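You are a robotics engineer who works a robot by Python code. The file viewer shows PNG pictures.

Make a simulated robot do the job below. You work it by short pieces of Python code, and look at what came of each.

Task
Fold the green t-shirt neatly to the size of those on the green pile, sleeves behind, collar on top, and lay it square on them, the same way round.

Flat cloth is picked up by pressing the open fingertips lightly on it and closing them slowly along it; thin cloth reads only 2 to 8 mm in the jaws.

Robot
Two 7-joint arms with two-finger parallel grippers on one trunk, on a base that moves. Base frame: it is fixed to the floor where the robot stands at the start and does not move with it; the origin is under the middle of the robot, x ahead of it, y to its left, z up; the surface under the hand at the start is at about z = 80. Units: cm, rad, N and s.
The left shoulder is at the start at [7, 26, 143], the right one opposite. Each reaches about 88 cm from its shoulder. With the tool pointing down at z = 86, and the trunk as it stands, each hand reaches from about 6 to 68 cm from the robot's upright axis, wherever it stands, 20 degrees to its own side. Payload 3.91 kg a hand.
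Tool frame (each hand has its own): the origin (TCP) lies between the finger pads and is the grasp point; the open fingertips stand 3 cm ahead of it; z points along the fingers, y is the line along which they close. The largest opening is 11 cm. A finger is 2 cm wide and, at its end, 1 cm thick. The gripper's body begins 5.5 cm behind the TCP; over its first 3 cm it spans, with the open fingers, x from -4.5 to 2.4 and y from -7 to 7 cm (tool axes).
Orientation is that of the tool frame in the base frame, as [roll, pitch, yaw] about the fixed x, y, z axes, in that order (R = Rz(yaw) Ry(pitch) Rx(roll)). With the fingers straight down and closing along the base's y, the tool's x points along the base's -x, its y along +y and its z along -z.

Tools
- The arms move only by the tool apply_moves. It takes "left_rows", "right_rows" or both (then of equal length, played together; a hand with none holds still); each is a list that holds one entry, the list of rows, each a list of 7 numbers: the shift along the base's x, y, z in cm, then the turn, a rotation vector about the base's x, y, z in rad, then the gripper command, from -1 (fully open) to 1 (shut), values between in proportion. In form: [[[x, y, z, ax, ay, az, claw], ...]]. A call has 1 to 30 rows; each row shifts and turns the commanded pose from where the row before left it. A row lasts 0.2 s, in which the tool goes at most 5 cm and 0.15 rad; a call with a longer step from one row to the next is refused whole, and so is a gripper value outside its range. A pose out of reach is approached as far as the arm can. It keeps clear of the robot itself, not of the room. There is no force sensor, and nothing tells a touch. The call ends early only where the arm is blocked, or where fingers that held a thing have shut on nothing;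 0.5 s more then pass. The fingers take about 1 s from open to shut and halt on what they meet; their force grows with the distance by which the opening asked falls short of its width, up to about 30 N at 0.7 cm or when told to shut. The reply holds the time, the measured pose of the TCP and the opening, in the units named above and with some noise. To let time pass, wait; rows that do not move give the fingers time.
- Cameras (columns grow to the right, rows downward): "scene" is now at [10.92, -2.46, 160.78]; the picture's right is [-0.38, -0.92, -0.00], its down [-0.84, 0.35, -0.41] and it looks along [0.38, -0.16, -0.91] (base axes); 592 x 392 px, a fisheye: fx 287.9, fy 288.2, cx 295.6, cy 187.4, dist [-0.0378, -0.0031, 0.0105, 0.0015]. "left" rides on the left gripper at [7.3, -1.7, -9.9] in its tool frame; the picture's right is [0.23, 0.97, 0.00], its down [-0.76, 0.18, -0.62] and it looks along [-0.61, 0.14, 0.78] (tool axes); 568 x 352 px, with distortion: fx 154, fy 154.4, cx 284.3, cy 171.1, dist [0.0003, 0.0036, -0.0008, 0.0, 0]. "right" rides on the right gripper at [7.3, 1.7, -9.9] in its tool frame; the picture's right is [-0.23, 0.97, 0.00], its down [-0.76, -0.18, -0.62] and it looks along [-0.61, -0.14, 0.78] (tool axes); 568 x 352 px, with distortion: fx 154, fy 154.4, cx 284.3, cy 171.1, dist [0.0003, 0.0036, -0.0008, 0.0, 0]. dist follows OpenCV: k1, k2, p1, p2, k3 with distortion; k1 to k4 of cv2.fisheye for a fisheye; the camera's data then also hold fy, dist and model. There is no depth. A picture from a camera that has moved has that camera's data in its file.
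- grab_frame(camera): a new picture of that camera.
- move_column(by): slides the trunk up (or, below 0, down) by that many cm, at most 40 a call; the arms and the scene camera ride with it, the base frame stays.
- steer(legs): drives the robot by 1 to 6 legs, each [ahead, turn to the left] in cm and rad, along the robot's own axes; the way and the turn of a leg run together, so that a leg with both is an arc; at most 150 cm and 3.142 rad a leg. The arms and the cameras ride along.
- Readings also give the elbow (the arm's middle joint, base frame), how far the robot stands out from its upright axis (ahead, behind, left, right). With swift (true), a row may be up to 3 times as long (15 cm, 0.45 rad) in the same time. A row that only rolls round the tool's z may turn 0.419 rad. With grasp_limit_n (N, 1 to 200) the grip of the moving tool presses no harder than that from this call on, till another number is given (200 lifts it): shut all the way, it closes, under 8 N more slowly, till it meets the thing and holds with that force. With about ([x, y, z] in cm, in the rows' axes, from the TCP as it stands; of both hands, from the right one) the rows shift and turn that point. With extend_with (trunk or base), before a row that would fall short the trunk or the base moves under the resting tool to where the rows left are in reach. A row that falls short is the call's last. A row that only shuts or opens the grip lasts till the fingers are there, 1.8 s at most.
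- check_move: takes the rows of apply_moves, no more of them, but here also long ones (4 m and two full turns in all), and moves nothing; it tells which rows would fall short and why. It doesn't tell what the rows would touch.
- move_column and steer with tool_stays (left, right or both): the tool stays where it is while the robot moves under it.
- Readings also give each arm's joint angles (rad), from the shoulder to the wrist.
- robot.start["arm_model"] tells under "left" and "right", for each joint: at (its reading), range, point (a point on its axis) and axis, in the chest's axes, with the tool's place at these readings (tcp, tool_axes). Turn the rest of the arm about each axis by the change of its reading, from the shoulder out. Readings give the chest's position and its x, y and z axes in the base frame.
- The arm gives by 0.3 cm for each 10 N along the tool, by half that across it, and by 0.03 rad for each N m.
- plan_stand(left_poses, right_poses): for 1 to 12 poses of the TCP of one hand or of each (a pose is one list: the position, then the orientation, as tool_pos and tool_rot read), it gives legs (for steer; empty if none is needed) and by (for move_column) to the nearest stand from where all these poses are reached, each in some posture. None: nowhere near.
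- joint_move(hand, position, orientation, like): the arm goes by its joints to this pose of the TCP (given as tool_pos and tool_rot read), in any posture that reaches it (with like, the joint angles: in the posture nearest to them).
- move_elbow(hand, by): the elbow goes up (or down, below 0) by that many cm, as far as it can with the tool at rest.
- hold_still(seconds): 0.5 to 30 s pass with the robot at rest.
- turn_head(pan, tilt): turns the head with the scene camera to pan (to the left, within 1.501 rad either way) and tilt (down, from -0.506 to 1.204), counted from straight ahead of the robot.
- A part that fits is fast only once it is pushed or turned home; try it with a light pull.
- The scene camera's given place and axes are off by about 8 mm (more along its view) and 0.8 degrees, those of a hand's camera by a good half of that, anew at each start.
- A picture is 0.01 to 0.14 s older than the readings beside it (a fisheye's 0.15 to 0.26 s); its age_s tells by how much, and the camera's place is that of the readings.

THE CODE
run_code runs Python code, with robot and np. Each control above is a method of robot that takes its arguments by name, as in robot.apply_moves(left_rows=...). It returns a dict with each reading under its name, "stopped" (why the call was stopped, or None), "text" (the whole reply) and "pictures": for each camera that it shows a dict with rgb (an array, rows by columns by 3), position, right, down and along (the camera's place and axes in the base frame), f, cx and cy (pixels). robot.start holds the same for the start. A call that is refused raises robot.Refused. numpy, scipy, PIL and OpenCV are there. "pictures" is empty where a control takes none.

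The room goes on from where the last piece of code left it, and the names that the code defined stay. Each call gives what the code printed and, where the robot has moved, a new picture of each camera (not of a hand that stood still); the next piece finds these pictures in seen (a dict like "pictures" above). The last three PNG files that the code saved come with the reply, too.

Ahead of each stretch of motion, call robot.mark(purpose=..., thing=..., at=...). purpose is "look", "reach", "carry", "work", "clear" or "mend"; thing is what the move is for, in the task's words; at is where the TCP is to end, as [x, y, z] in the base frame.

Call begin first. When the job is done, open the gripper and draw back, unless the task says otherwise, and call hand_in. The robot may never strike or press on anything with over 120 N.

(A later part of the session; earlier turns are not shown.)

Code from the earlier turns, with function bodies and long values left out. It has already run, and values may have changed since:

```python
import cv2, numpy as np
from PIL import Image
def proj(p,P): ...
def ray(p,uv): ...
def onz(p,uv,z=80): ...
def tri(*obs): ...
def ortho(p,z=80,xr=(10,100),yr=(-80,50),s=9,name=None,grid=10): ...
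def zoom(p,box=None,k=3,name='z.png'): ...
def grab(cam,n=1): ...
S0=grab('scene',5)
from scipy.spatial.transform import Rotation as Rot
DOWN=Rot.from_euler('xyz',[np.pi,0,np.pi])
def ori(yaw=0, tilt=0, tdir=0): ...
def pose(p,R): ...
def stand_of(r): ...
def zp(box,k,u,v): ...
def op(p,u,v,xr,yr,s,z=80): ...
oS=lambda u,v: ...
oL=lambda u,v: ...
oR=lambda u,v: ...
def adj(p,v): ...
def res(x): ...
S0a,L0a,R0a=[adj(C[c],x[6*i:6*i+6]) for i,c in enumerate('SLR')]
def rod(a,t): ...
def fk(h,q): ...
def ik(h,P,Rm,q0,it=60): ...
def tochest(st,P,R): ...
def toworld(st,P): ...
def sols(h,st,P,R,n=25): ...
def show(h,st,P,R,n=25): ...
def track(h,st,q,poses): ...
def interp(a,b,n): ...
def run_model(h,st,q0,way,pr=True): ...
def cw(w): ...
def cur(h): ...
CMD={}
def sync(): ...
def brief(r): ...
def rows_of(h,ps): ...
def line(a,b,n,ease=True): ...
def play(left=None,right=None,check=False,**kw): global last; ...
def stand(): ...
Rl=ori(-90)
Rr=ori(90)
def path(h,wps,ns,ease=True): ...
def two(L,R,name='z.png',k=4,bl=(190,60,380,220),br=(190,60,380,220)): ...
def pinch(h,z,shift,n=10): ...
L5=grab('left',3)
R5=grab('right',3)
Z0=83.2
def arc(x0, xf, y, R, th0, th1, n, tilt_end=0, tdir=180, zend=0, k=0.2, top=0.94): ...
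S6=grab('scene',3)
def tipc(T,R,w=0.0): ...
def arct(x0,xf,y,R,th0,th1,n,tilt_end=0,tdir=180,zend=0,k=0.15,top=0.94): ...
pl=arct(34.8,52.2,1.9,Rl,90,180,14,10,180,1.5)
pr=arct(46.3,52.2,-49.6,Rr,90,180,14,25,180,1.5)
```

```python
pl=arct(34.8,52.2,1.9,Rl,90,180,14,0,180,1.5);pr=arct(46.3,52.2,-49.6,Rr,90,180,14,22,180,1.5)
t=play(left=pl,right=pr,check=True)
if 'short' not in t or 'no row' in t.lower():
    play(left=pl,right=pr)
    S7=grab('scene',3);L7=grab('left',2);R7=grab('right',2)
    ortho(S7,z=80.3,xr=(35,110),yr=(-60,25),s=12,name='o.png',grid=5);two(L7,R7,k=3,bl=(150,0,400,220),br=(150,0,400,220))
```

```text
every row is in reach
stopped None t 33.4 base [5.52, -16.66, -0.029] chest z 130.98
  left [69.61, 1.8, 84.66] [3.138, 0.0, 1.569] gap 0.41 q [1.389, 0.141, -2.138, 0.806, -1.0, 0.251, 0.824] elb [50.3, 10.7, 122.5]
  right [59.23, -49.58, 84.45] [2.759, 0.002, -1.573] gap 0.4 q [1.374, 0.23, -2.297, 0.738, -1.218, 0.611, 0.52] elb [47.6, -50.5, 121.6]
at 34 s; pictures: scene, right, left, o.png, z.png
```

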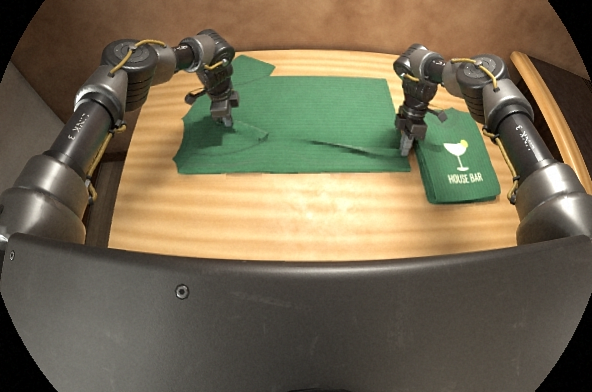

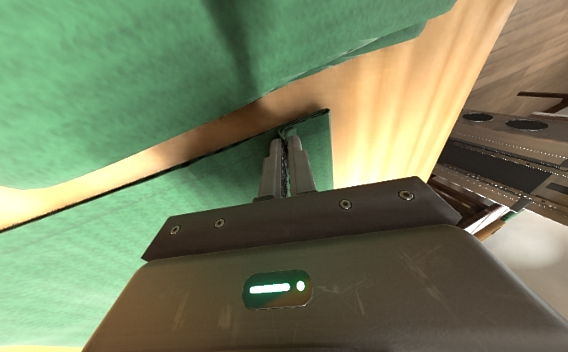

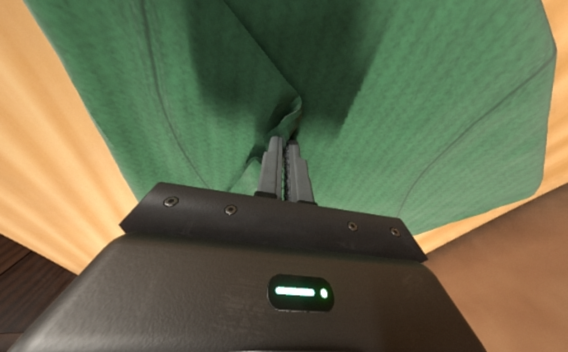

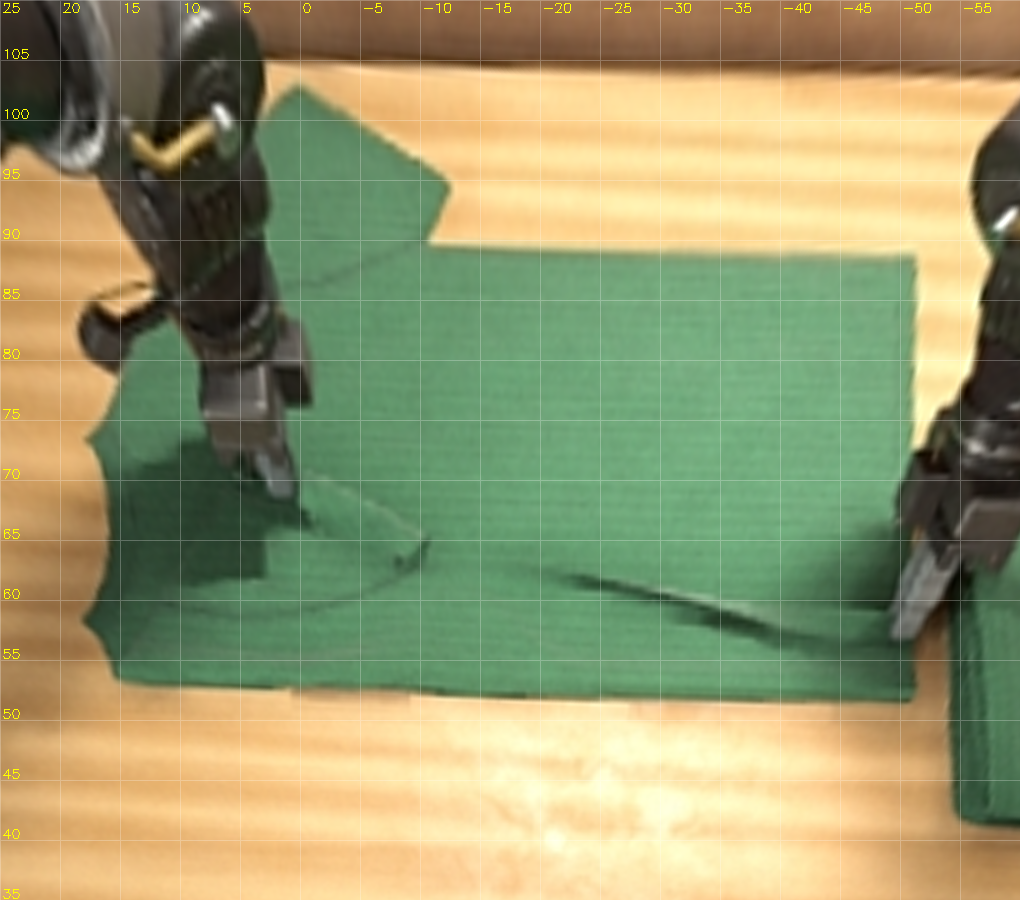

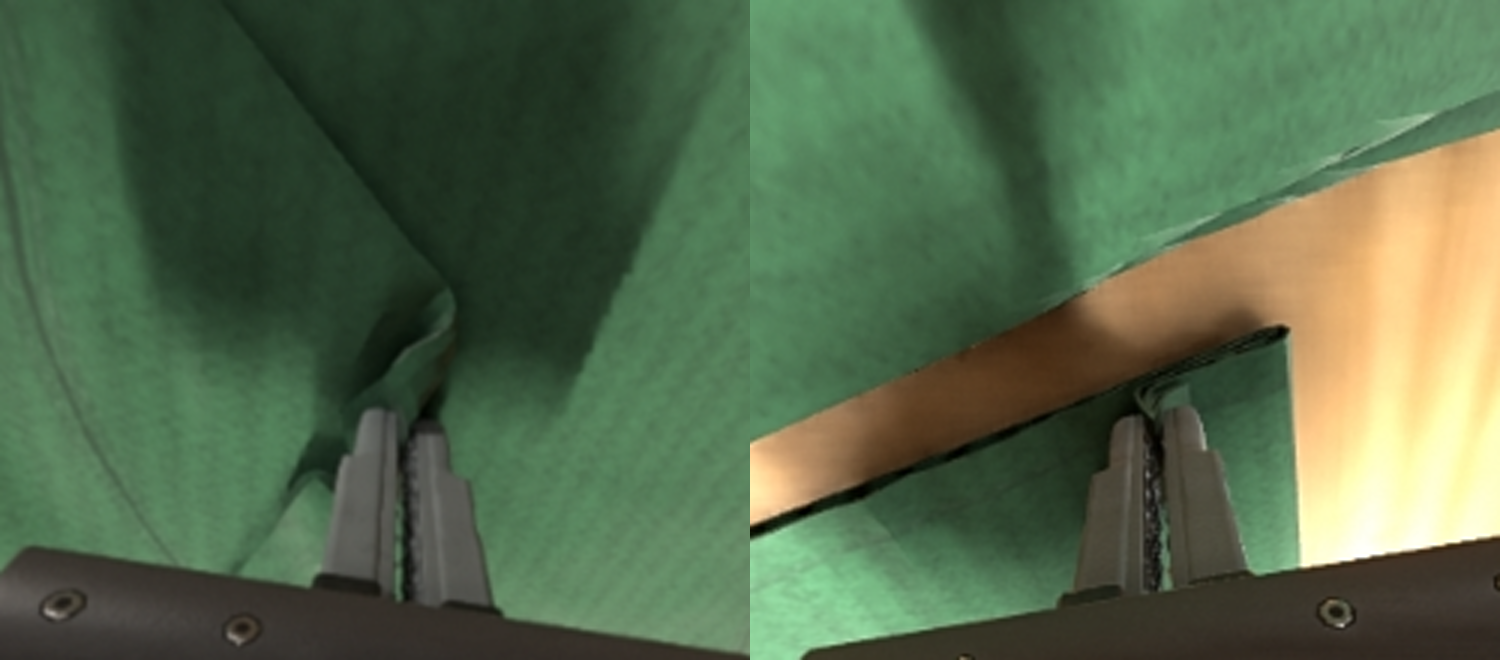

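```python
robot.mark(purpose="clear",thing="let go of the near side of the green t-shirt",at=[73,1.9,85])
pl=path('left',[tipc((72.6,1.9,81.5),ori(0,6,0)*DOWN.inv()*Rl,4.5)],[7]);pr=path('right',[tipc((61.2,-49.6,81.3),Rr,4.5)],[7])
t=play(left=pl,right=pr,check=True)
def look(xr=(35,110),yr=(-60,25),s=12,z=80.4,b=(150,0,400,220)):
    global SS,LL,RR
    SS=grab('scene',4);LL=grab('left',2);RR=grab('right',2)
    ortho(fixS(SS),z=z,xr=xr,yr=yr,s=s,name='o.png',grid=5);two(LL,RR,k=3,bl=b,br=b)
def axes(p): return np.array([p['right'],p['down'],p['along']])
dRs=axes(S0a)@np.linalg.inv(axes(S0));dPs=axes(S0)@(S0a['position']-S0['position'])
def fixS(p):
    q=dict(p);A=dRs@axes(p);q['right'],q['down'],q['along']=A;q['position']=p['position']+dPs@axes(p);return q
if 'every row' in t:
    play(left=pl,right=pr);look()
```

```text
every row is in reach
stopped None t 35.8 base [5.51, -16.66, -0.029] chest z 130.98
  left [72.28, 1.81, 84.45] [3.039, -0.004, 1.569] gap 4.45 q [1.375, 0.127, -2.142, 0.75, -0.934, 0.199, 0.806] elb [50.1, 10.1, 122.0]
  right [61.23, -49.6, 84.34] [-3.14, -0.002, -1.573] gap 4.54 q [1.407, 0.511, -2.066, 1.26, -0.979, 0.026, 0.763] elb [44.6, -60.1, 123.9]
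at 36 s; pictures: scene, right, left, o.png, z.png
```

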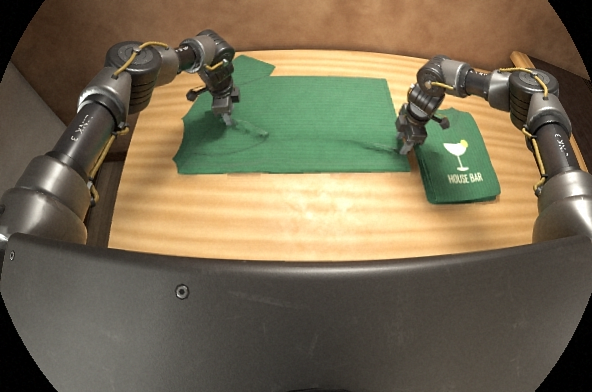

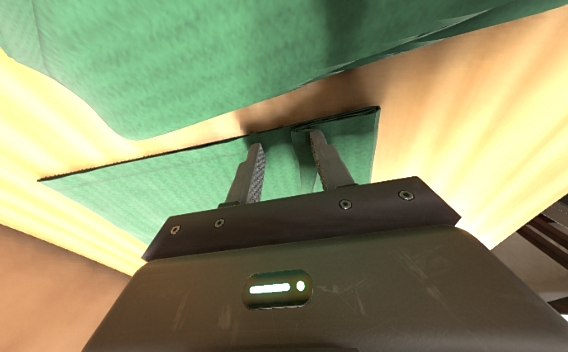

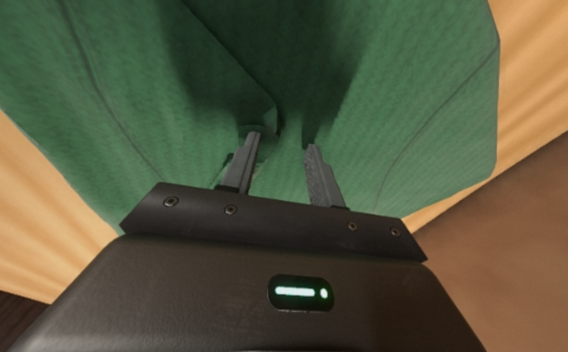

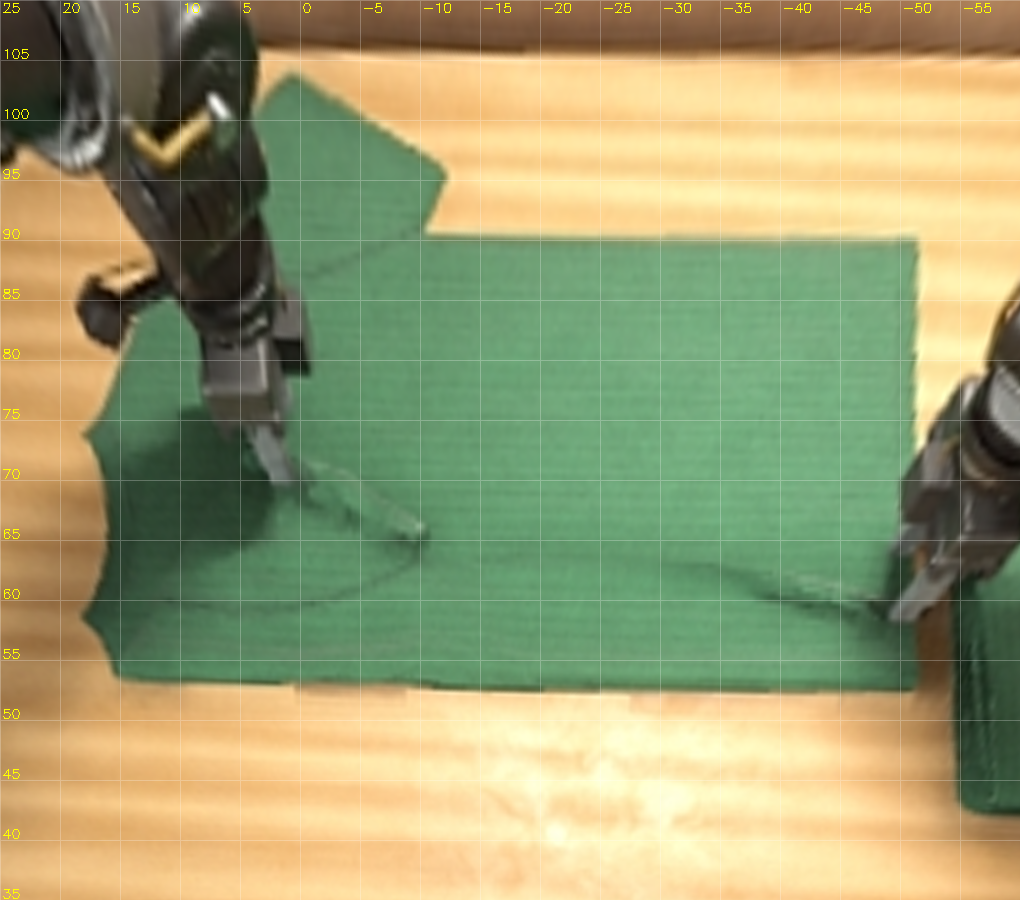

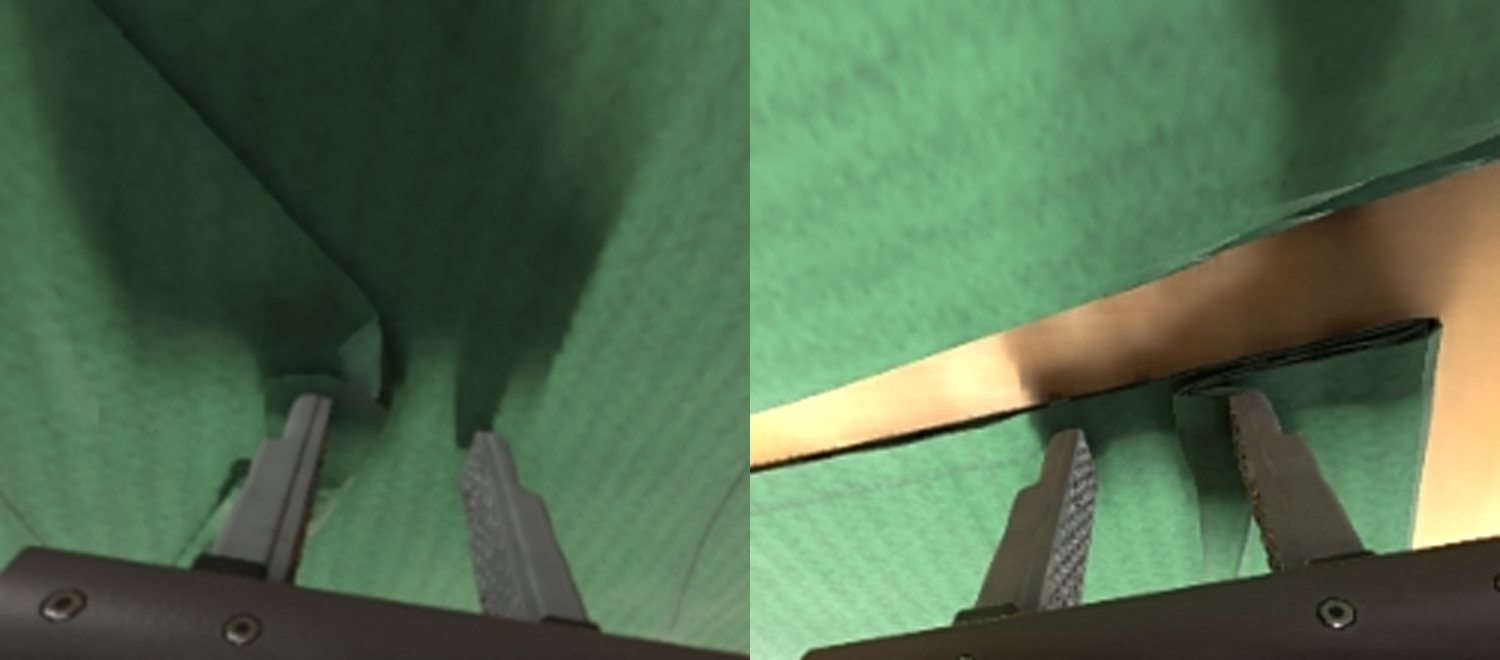

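```python
robot.mark(purpose="clear",thing="stroke the near edge of the green t-shirt flat and lift off",at=[77,1.9,92])
T=lambda tilt,tdir,R:ori(0,tilt,tdir)*DOWN.inv()*R
pl=path('left',[tipc((78,1.9,82.1),T(20,0,Rl),4.5),tipc((80,1.9,89),T(22,0,Rl),4.5)],[7,5]);pr=path('right',[tipc((66.7,-49.6,81.4),T(3,0,Rr),4.5),tipc((69,-49.6,88),T(5,0,Rr),4.5)],[7,5])
t=play(left=pl,right=pr,check=True)
if 'every row' in t:
    play(left=pl,right=pr);look()
```

```text
every row is in reach
stopped None t 38.6 base [5.51, -16.66, -0.029] chest z 131.0
  left [78.83, 1.86, 91.74] [2.756, -0.002, 1.569] gap 4.45 q [1.497, 0.202, -2.124, 0.915, -0.808, -0.019, 0.867] elb [50.8, 12.9, 126.6]
  right [68.62, -49.63, 91.03] [-3.053, 0.0, -1.571] gap 4.54 q [1.52, 0.438, -2.073, 1.087, -1.007, 0.136, 0.689] elb [46.4, -57.6, 127.7]
at 39 s; pictures: scene, right, left, o.png, z.png
```

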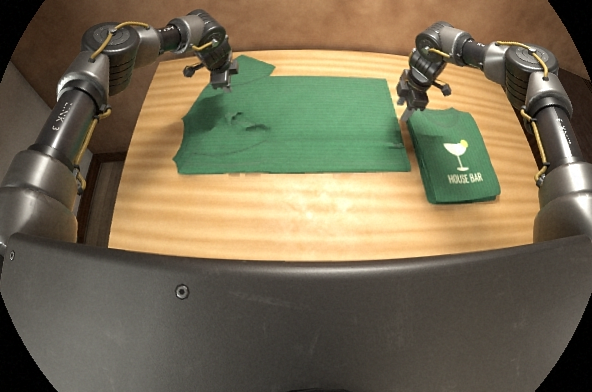

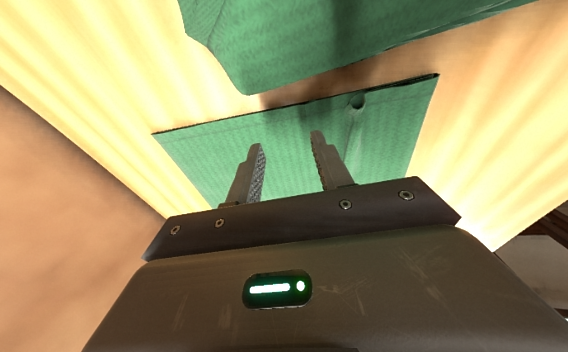

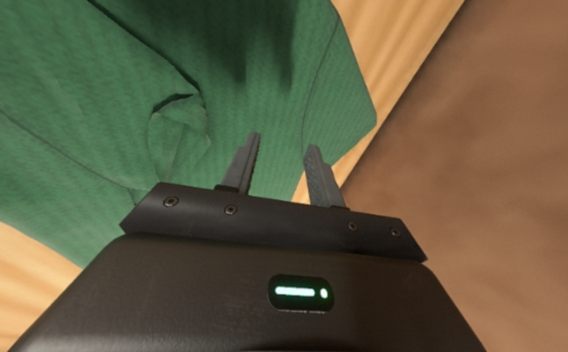

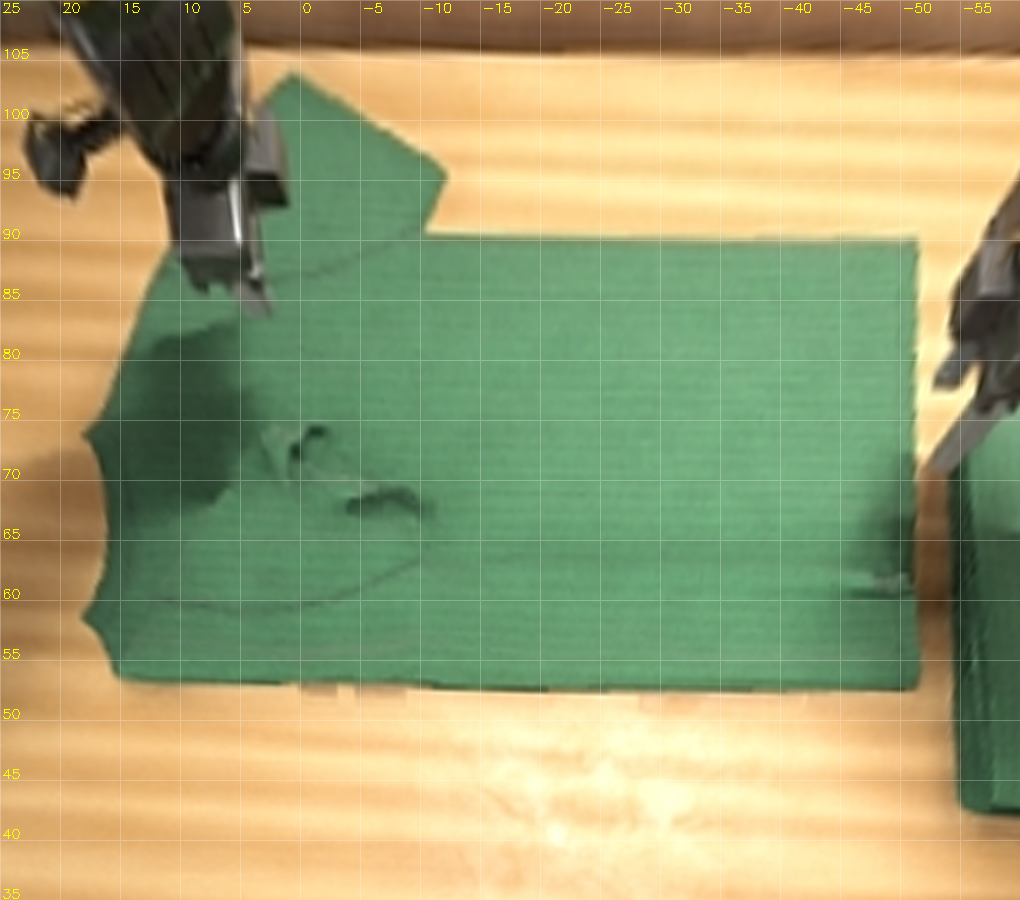

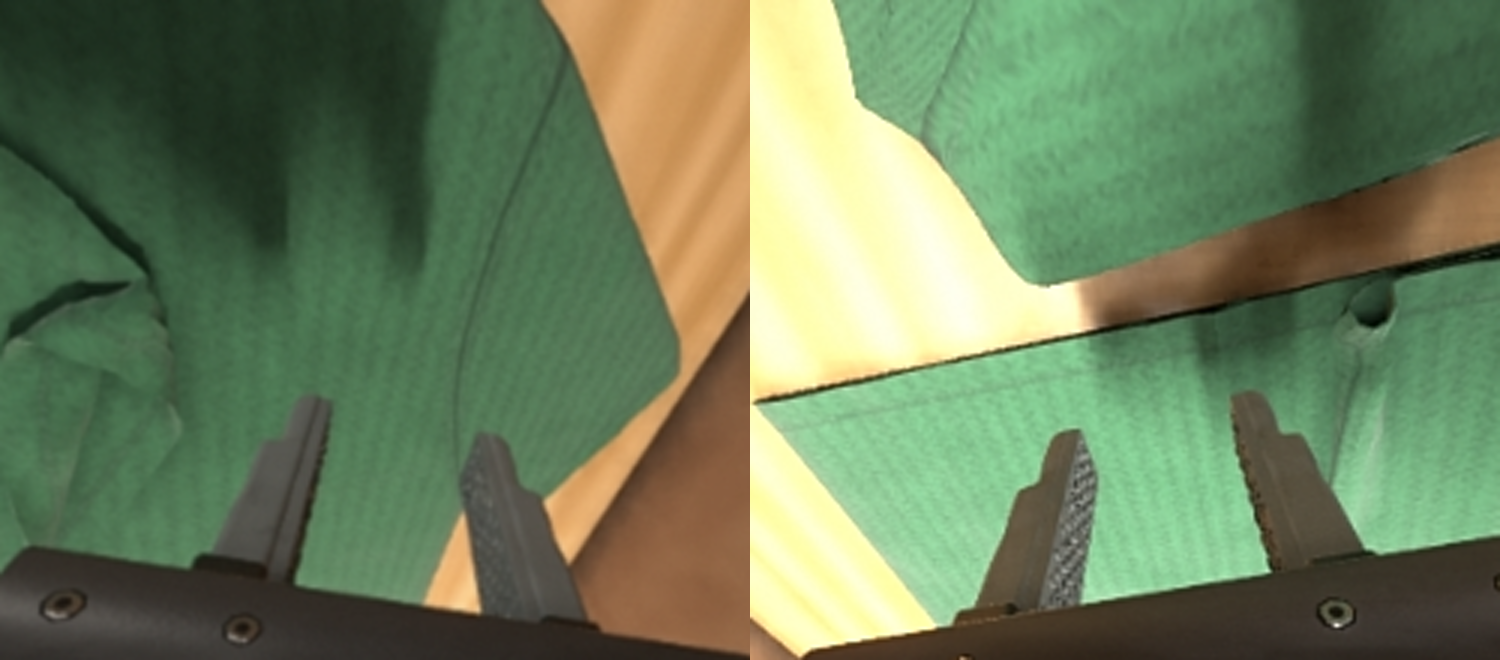

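```python
zoom(LL,(60,20,260,220),5,'z.png');zoom(SS,(190,90,310,170),9,'z2.png')
a=ortho(LL,z=80.6,xr=(52,106),yr=(-18,20),s=16,grid=5);b=ortho(RR,z=80.4,xr=(48,102),yr=(-62,-30),s=16,grid=5)
Image.fromarray(np.hstack([a,b])).save('o.png')
```

```text
at 39 s; pictures: z.png, z2.png, o.png
```

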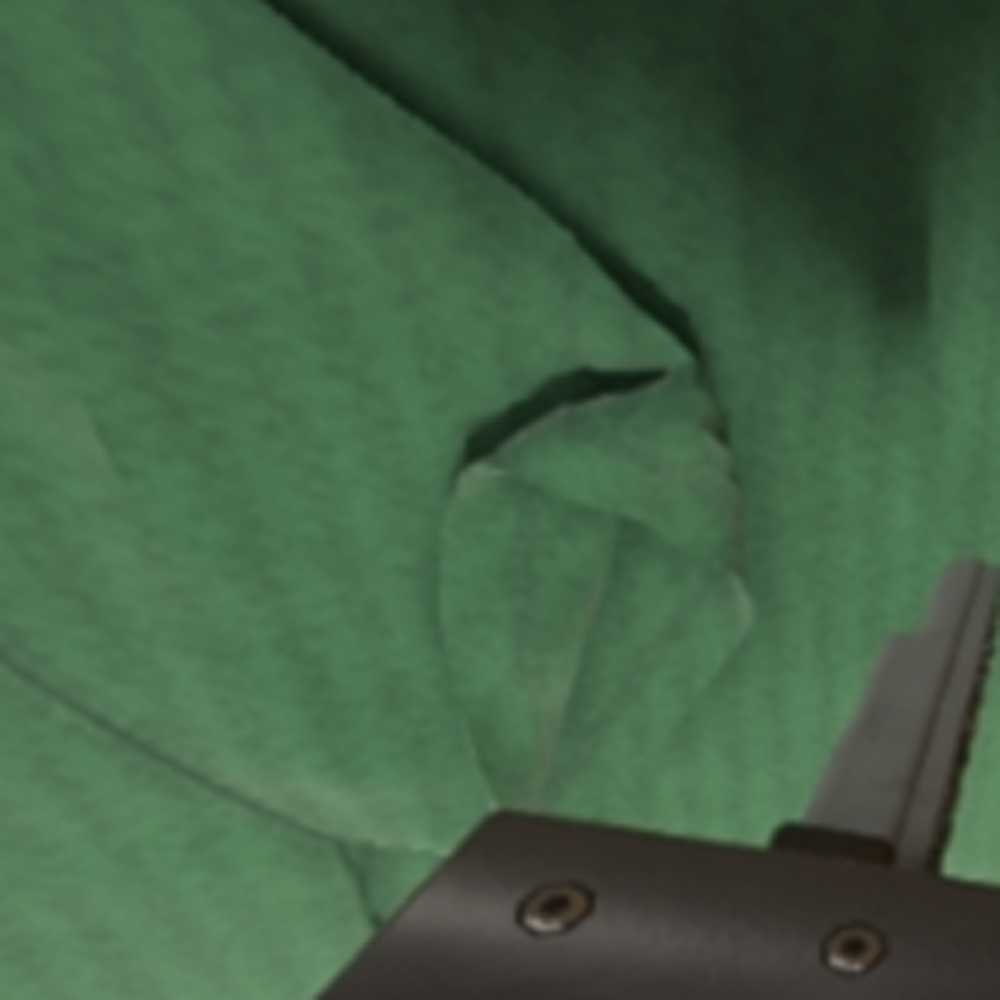

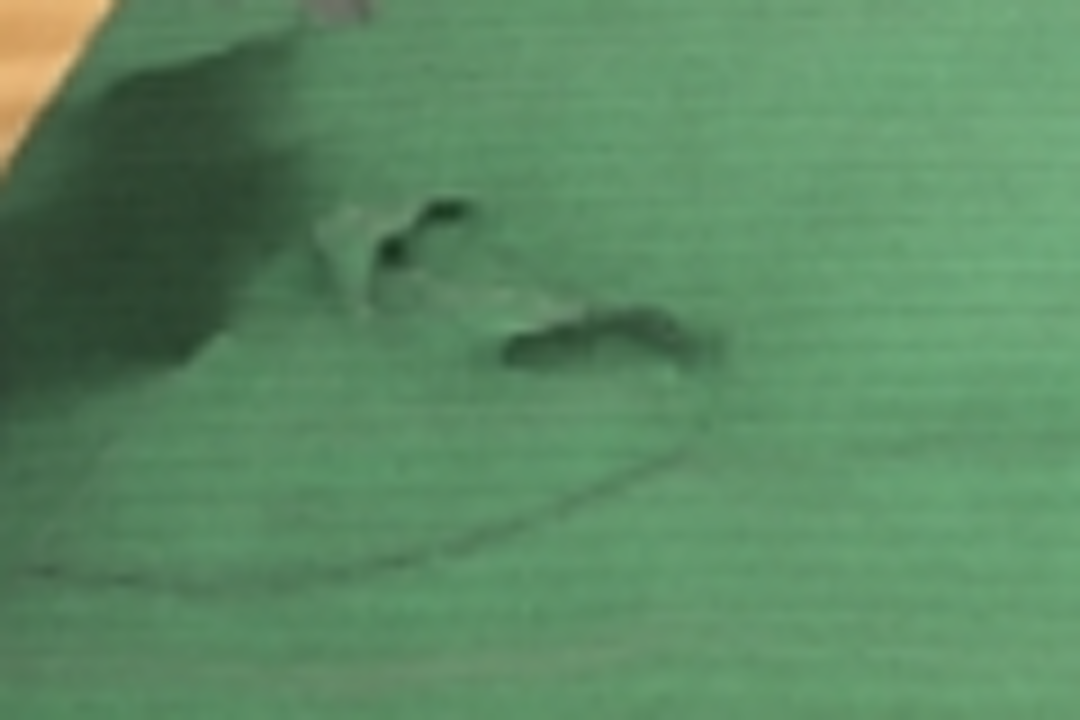

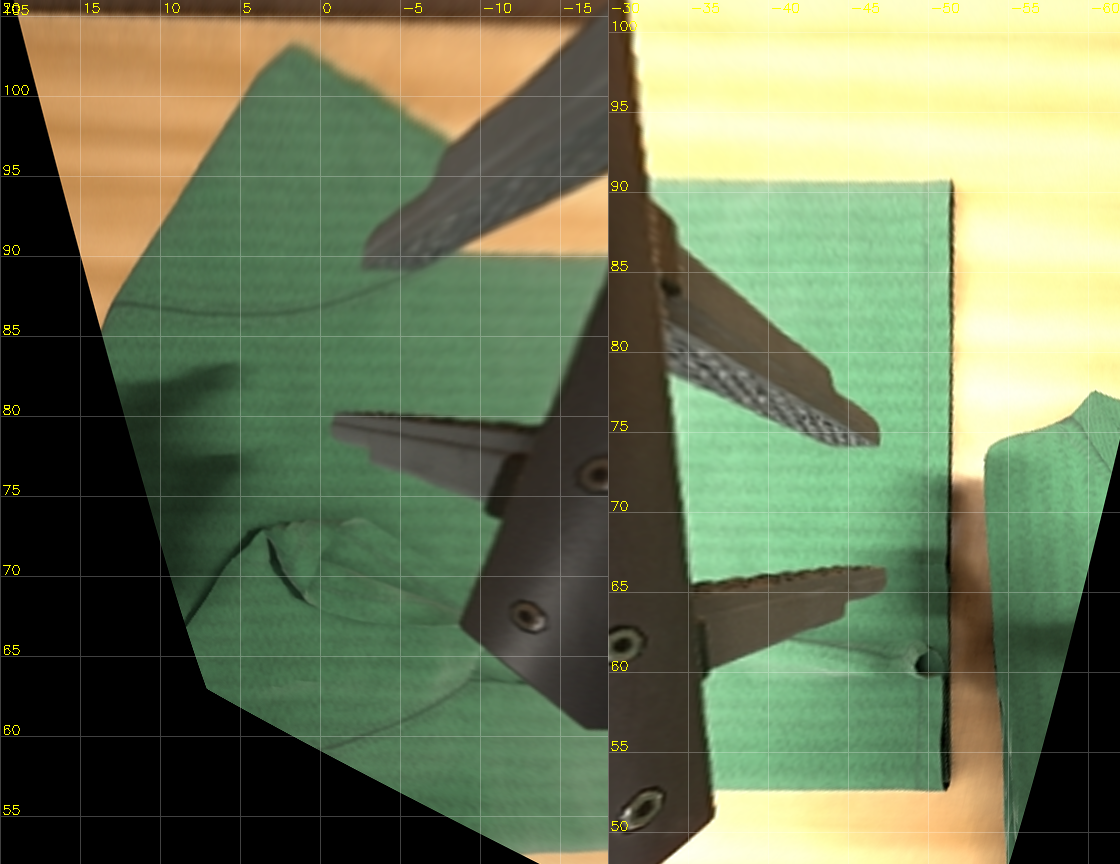

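```python
robot.mark(purpose="work",thing="smooth the near sleeve of the green t-shirt",at=[77,0,84])
def spline(h,wps,ns):
    # smooth path through tool poses; ns = rows per leg
    from scipy.interpolate import PchipInterpolator
    W=[CMD[h]]+list(wps);tt=np.r_[0,np.cumsum(ns)]
    Pp=PchipInterpolator(tt,np.array([np.r_[w[0],w[2]] for w in W]))
    out=[]
    for i in range(1,tt[-1]+1):
        k=np.searchsorted(tt,i)-1;s=(i-tt[k])/(tt[k+1]-tt[k])
        d=(W[k+1][1]*W[k][1].inv()).as_rotvec();v=Pp(i)
        out.append((v[:3],Rot.from_rotvec(d*s)*W[k][1],float(v[3])))
    return out
pl=spline('left',[tipc((66,-0.3,84.5),T(3,0,Rl),0.5),tipc((64.5,-0.3,80.85),Rl,0.5),tipc((71,-0.3,80.9),T(4,0,Rl),0.5),tipc((78,0,81.15),T(20,0,Rl),0.5),tipc((78,1.2,88),T(14,0,Rl),3.5)],[7,4,6,7,5])
t=play(left=pl,check=True)
if 'every row' in t:
    play(left=pl);look();zoom(LL,(60,20,320,220),4,'z.png')
```

```text
every row is in reach
stopped None t 44.9 base [5.51, -16.66, -0.029] chest z 131.0
  left [77.24, 1.14, 90.9] [2.894, -0.005, 1.571] gap 3.53 q [1.485, 0.131, -2.155, 0.789, -0.897, 0.155, 0.845] elb [50.9, 10.19, 126.1]
  right [68.67, -49.61, 90.98] [-3.053, 0.0, -1.571] gap 4.54 q [1.52, 0.436, -2.073, 1.086, -1.007, 0.136, 0.688] elb [46.4, -57.6, 127.7]
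at 45 s; pictures: scene, left, o.png, z.png
```

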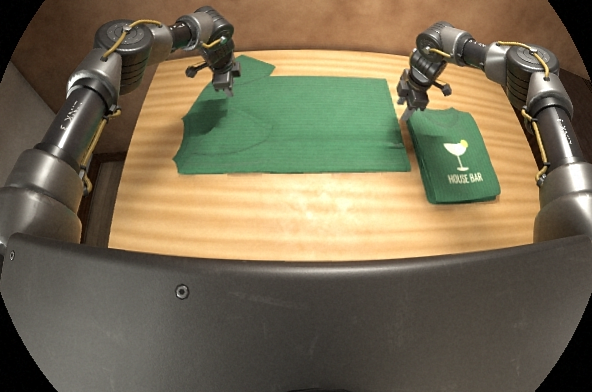

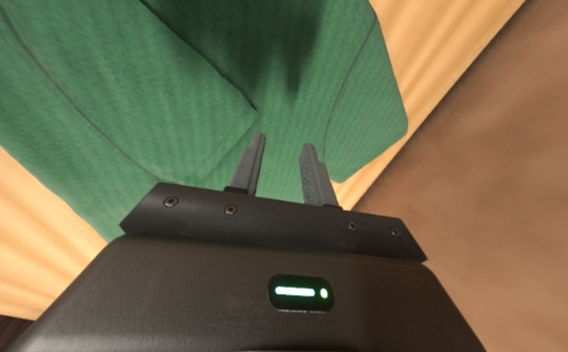

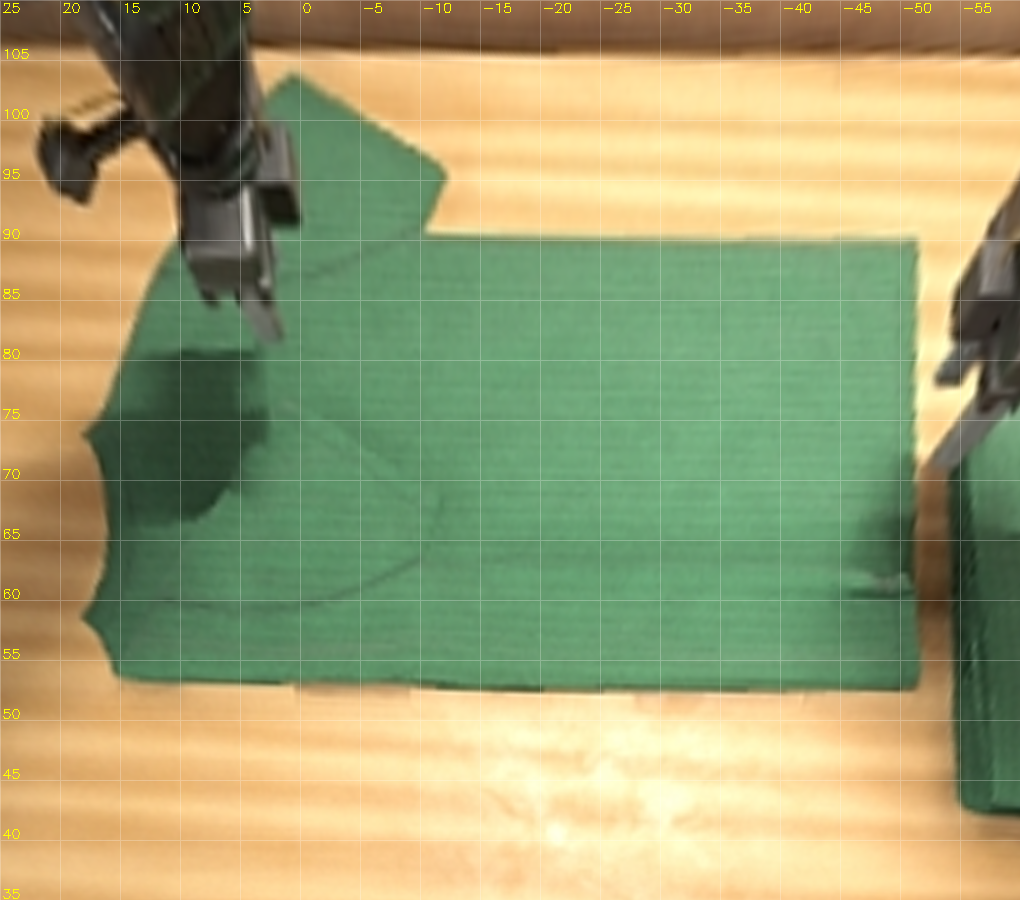

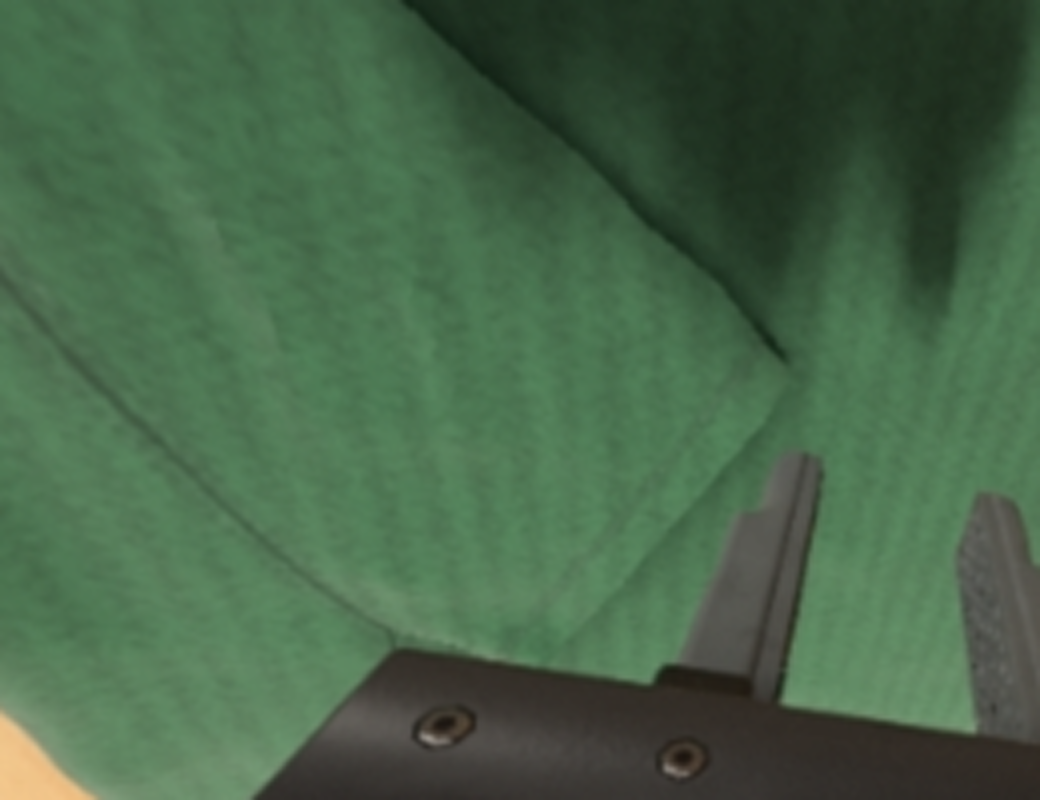

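```python
robot.mark(purpose="reach",thing="far sleeve and far hem corner of the green t-shirt",at=[96,1.5,88])
last=robot.steer(legs=[[21.3,0]],tool_stays='left');brief(last)
last=robot.move_column(by=-9,tool_stays='both');brief(last);sync()
pl=spline('left',[tipc((96,1.8,84.5),Rl,3.6)],[10]);pr=spline('right',[tipc((88.6,-49.7,84.5),Rr,3.4)],[10])
t=play(left=pl,right=pr,check=True)
t2=play(left=pl+path('left',[tipc((96,1.8,80),Rl,3.6)],[1]),check=True)
```

```text
stopped None t 49.5 base [26.13, -17.44, -0.034] chest z 131.02
  left [76.99, 1.08, 90.88] [2.894, -0.005, 1.569] gap 3.53 q [1.552, 0.449, -2.108, 1.894, -1.021, -0.428, 1.424] elb [70.0, 21.3, 128.8]
  right [89.69, -50.31, 90.98] [-3.053, 0.0, -1.571] gap 4.54 q [1.518, 0.436, -2.073, 1.084, -1.007, 0.138, 0.688] elb [67.4, -58.2, 127.7]
stopped None t 51.5 base [26.11, -17.43, -0.034] chest z 122.28
  left [76.99, 1.07, 90.98] [2.894, -0.005, 1.571] gap 3.53 q [1.742, 0.473, -2.049, 2.035, -1.145, -0.284, 1.548] elb [69.4, 22.1, 126.8]
  right [89.61, -50.28, 91.03] [-3.053, 0.0, -1.571] gap 4.54 q [1.682, 0.485, -2.039, 1.218, -1.141, 0.173, 0.733] elb [66.7, -59.9, 124.8]
every row is in reach
every row is in reach
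at 51 s; pictures: scene, right
```

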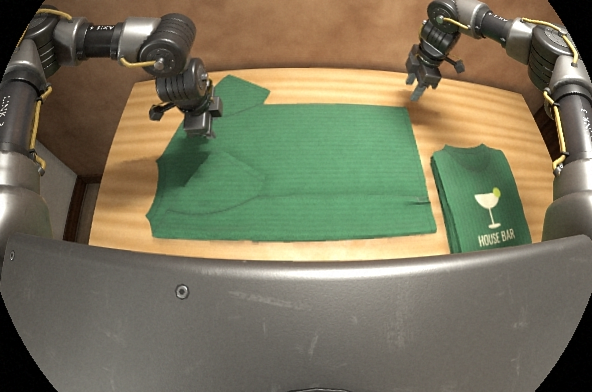

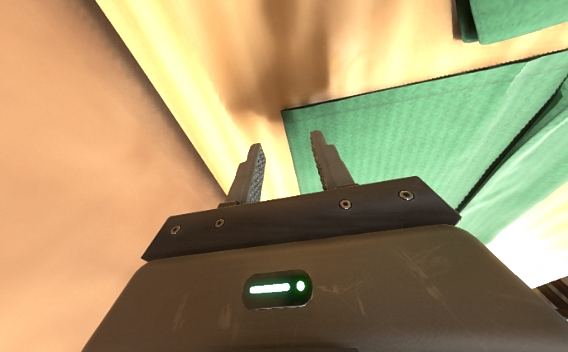

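```python
look(xr=(45,112),yr=(-88,25),s=11,z=80.2)
a=ortho(LL,z=80.2,xr=(70,112),yr=(-15,20),s=16,grid=5);b=ortho(RR,z=80.2,xr=(70,112),yr=(-65,-35),s=16,grid=5)
Image.fromarray(np.hstack([a,b])).save('z.png')
S8=SS;R8=RR
ortho(fixS(SS),z=83.2,xr=(40,82),yr=(-88,-46),s=18,grid=5,name='o2.png');
```

```text
at 51 s; pictures: o.png, z.png, o2.png
```

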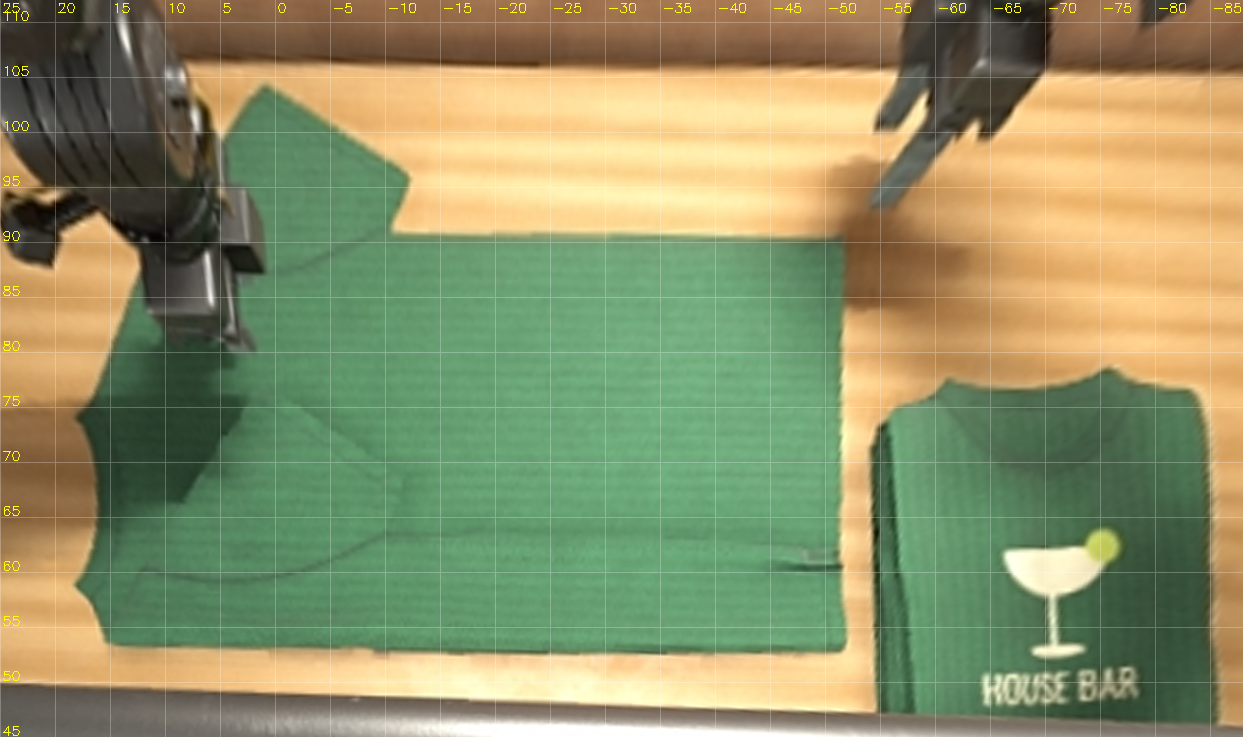

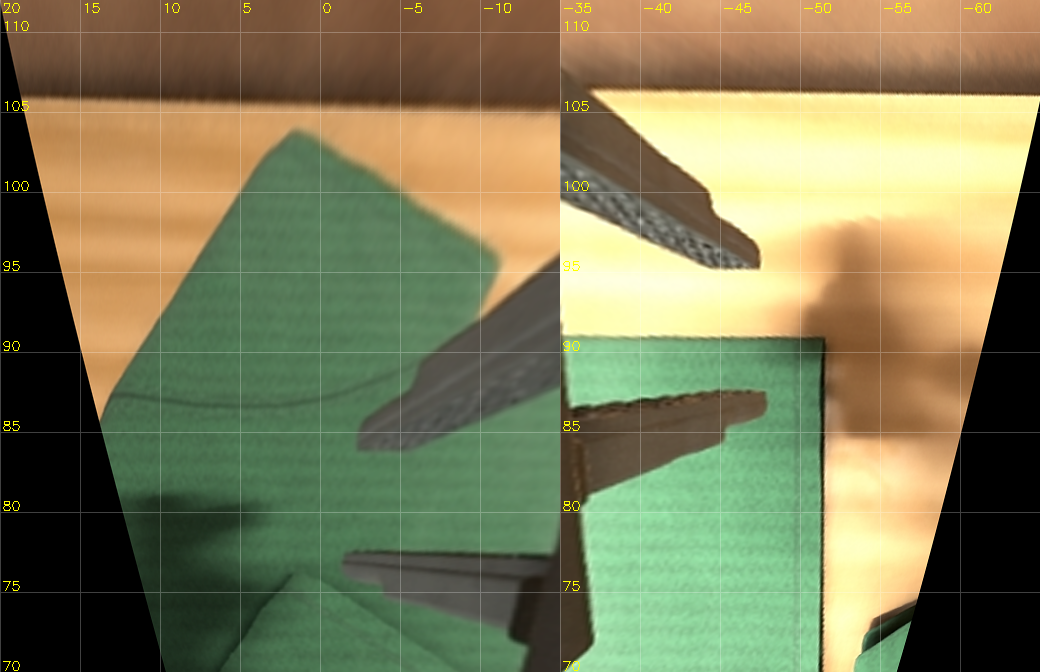

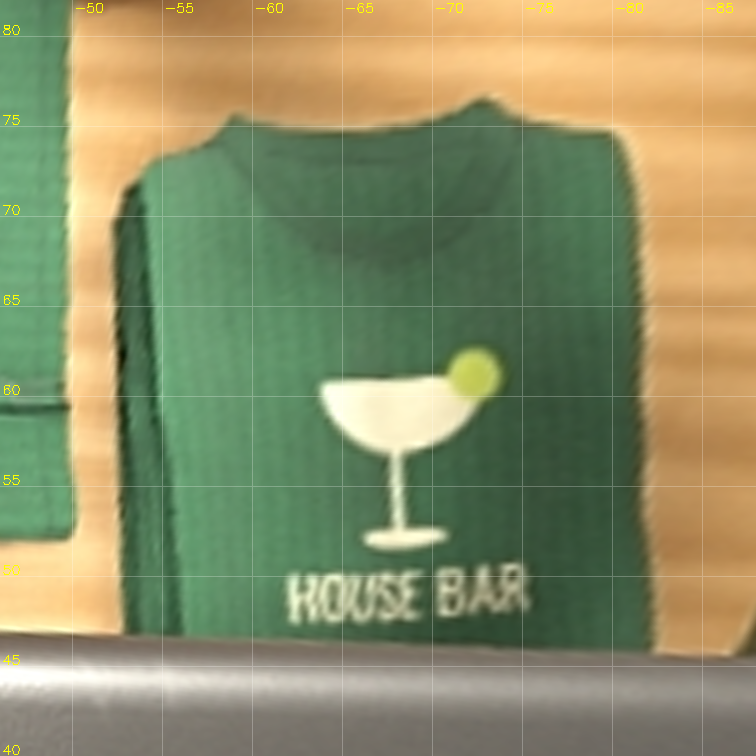

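```python
robot.mark(purpose="reach",thing="pinch the far sleeve and far hem corner of the green t-shirt",at=[94.7,2,83])
pl=spline('left',[tipc((96.3,2,83.5),Rl,3.6),tipc((96.3,2,79.97),Rl,3.6)],[9,5]);pr=spline('right',[tipc((88.4,-50,83.5),Rr,3.5),tipc((88.4,-50,79.97),Rr,3.5)],[9,5])
play(left=pl,right=pr)
LL=grab('left',2);RR=grab('right',2);two(LL,RR,name='z0.png')
if not last['stopped']:
    play(left=pinch('left',82.95,[-1.6,0,0],9),right=pinch('right',82.95,[-1.55,0,0],9))
    LL=grab('left',2);RR=grab('right',2);two(LL,RR)
```

```text
stopped None t 54.6 base [26.11, -17.43, -0.034] chest z 122.09
  left [96.23, 2.0, 83.23] [3.136, 0.0, 1.566] gap 3.51 q [1.464, -0.026, -2.442, 0.436, -0.993, 0.695, 0.756] elb [71.5, 4.2, 115.8]
  right [88.4, -50.07, 83.26] [-3.136, 0.002, -1.574] gap 3.51 q [1.534, 0.412, -2.068, 1.047, -1.098, 0.218, 0.667] elb [67.8, -57.4, 119.3]
stopped None t 57.2 base [26.11, -17.43, -0.034] chest z 122.07
  left [94.67, 2.04, 83.21] [3.135, 0.0, 1.571] gap 0.4 q [1.504, 0.077, -2.238, 0.649, -1.065, 0.466, 0.754] elb [72.0, 7.7, 117.6]
  right [86.98, -49.98, 83.25] [-3.133, -0.003, -1.573] gap 0.43 q [1.541, 0.457, -2.047, 1.157, -1.103, 0.157, 0.716] elb [67.2, -59.0, 119.6]
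at 57 s; pictures: scene, right, left, z0.png, z.png
```

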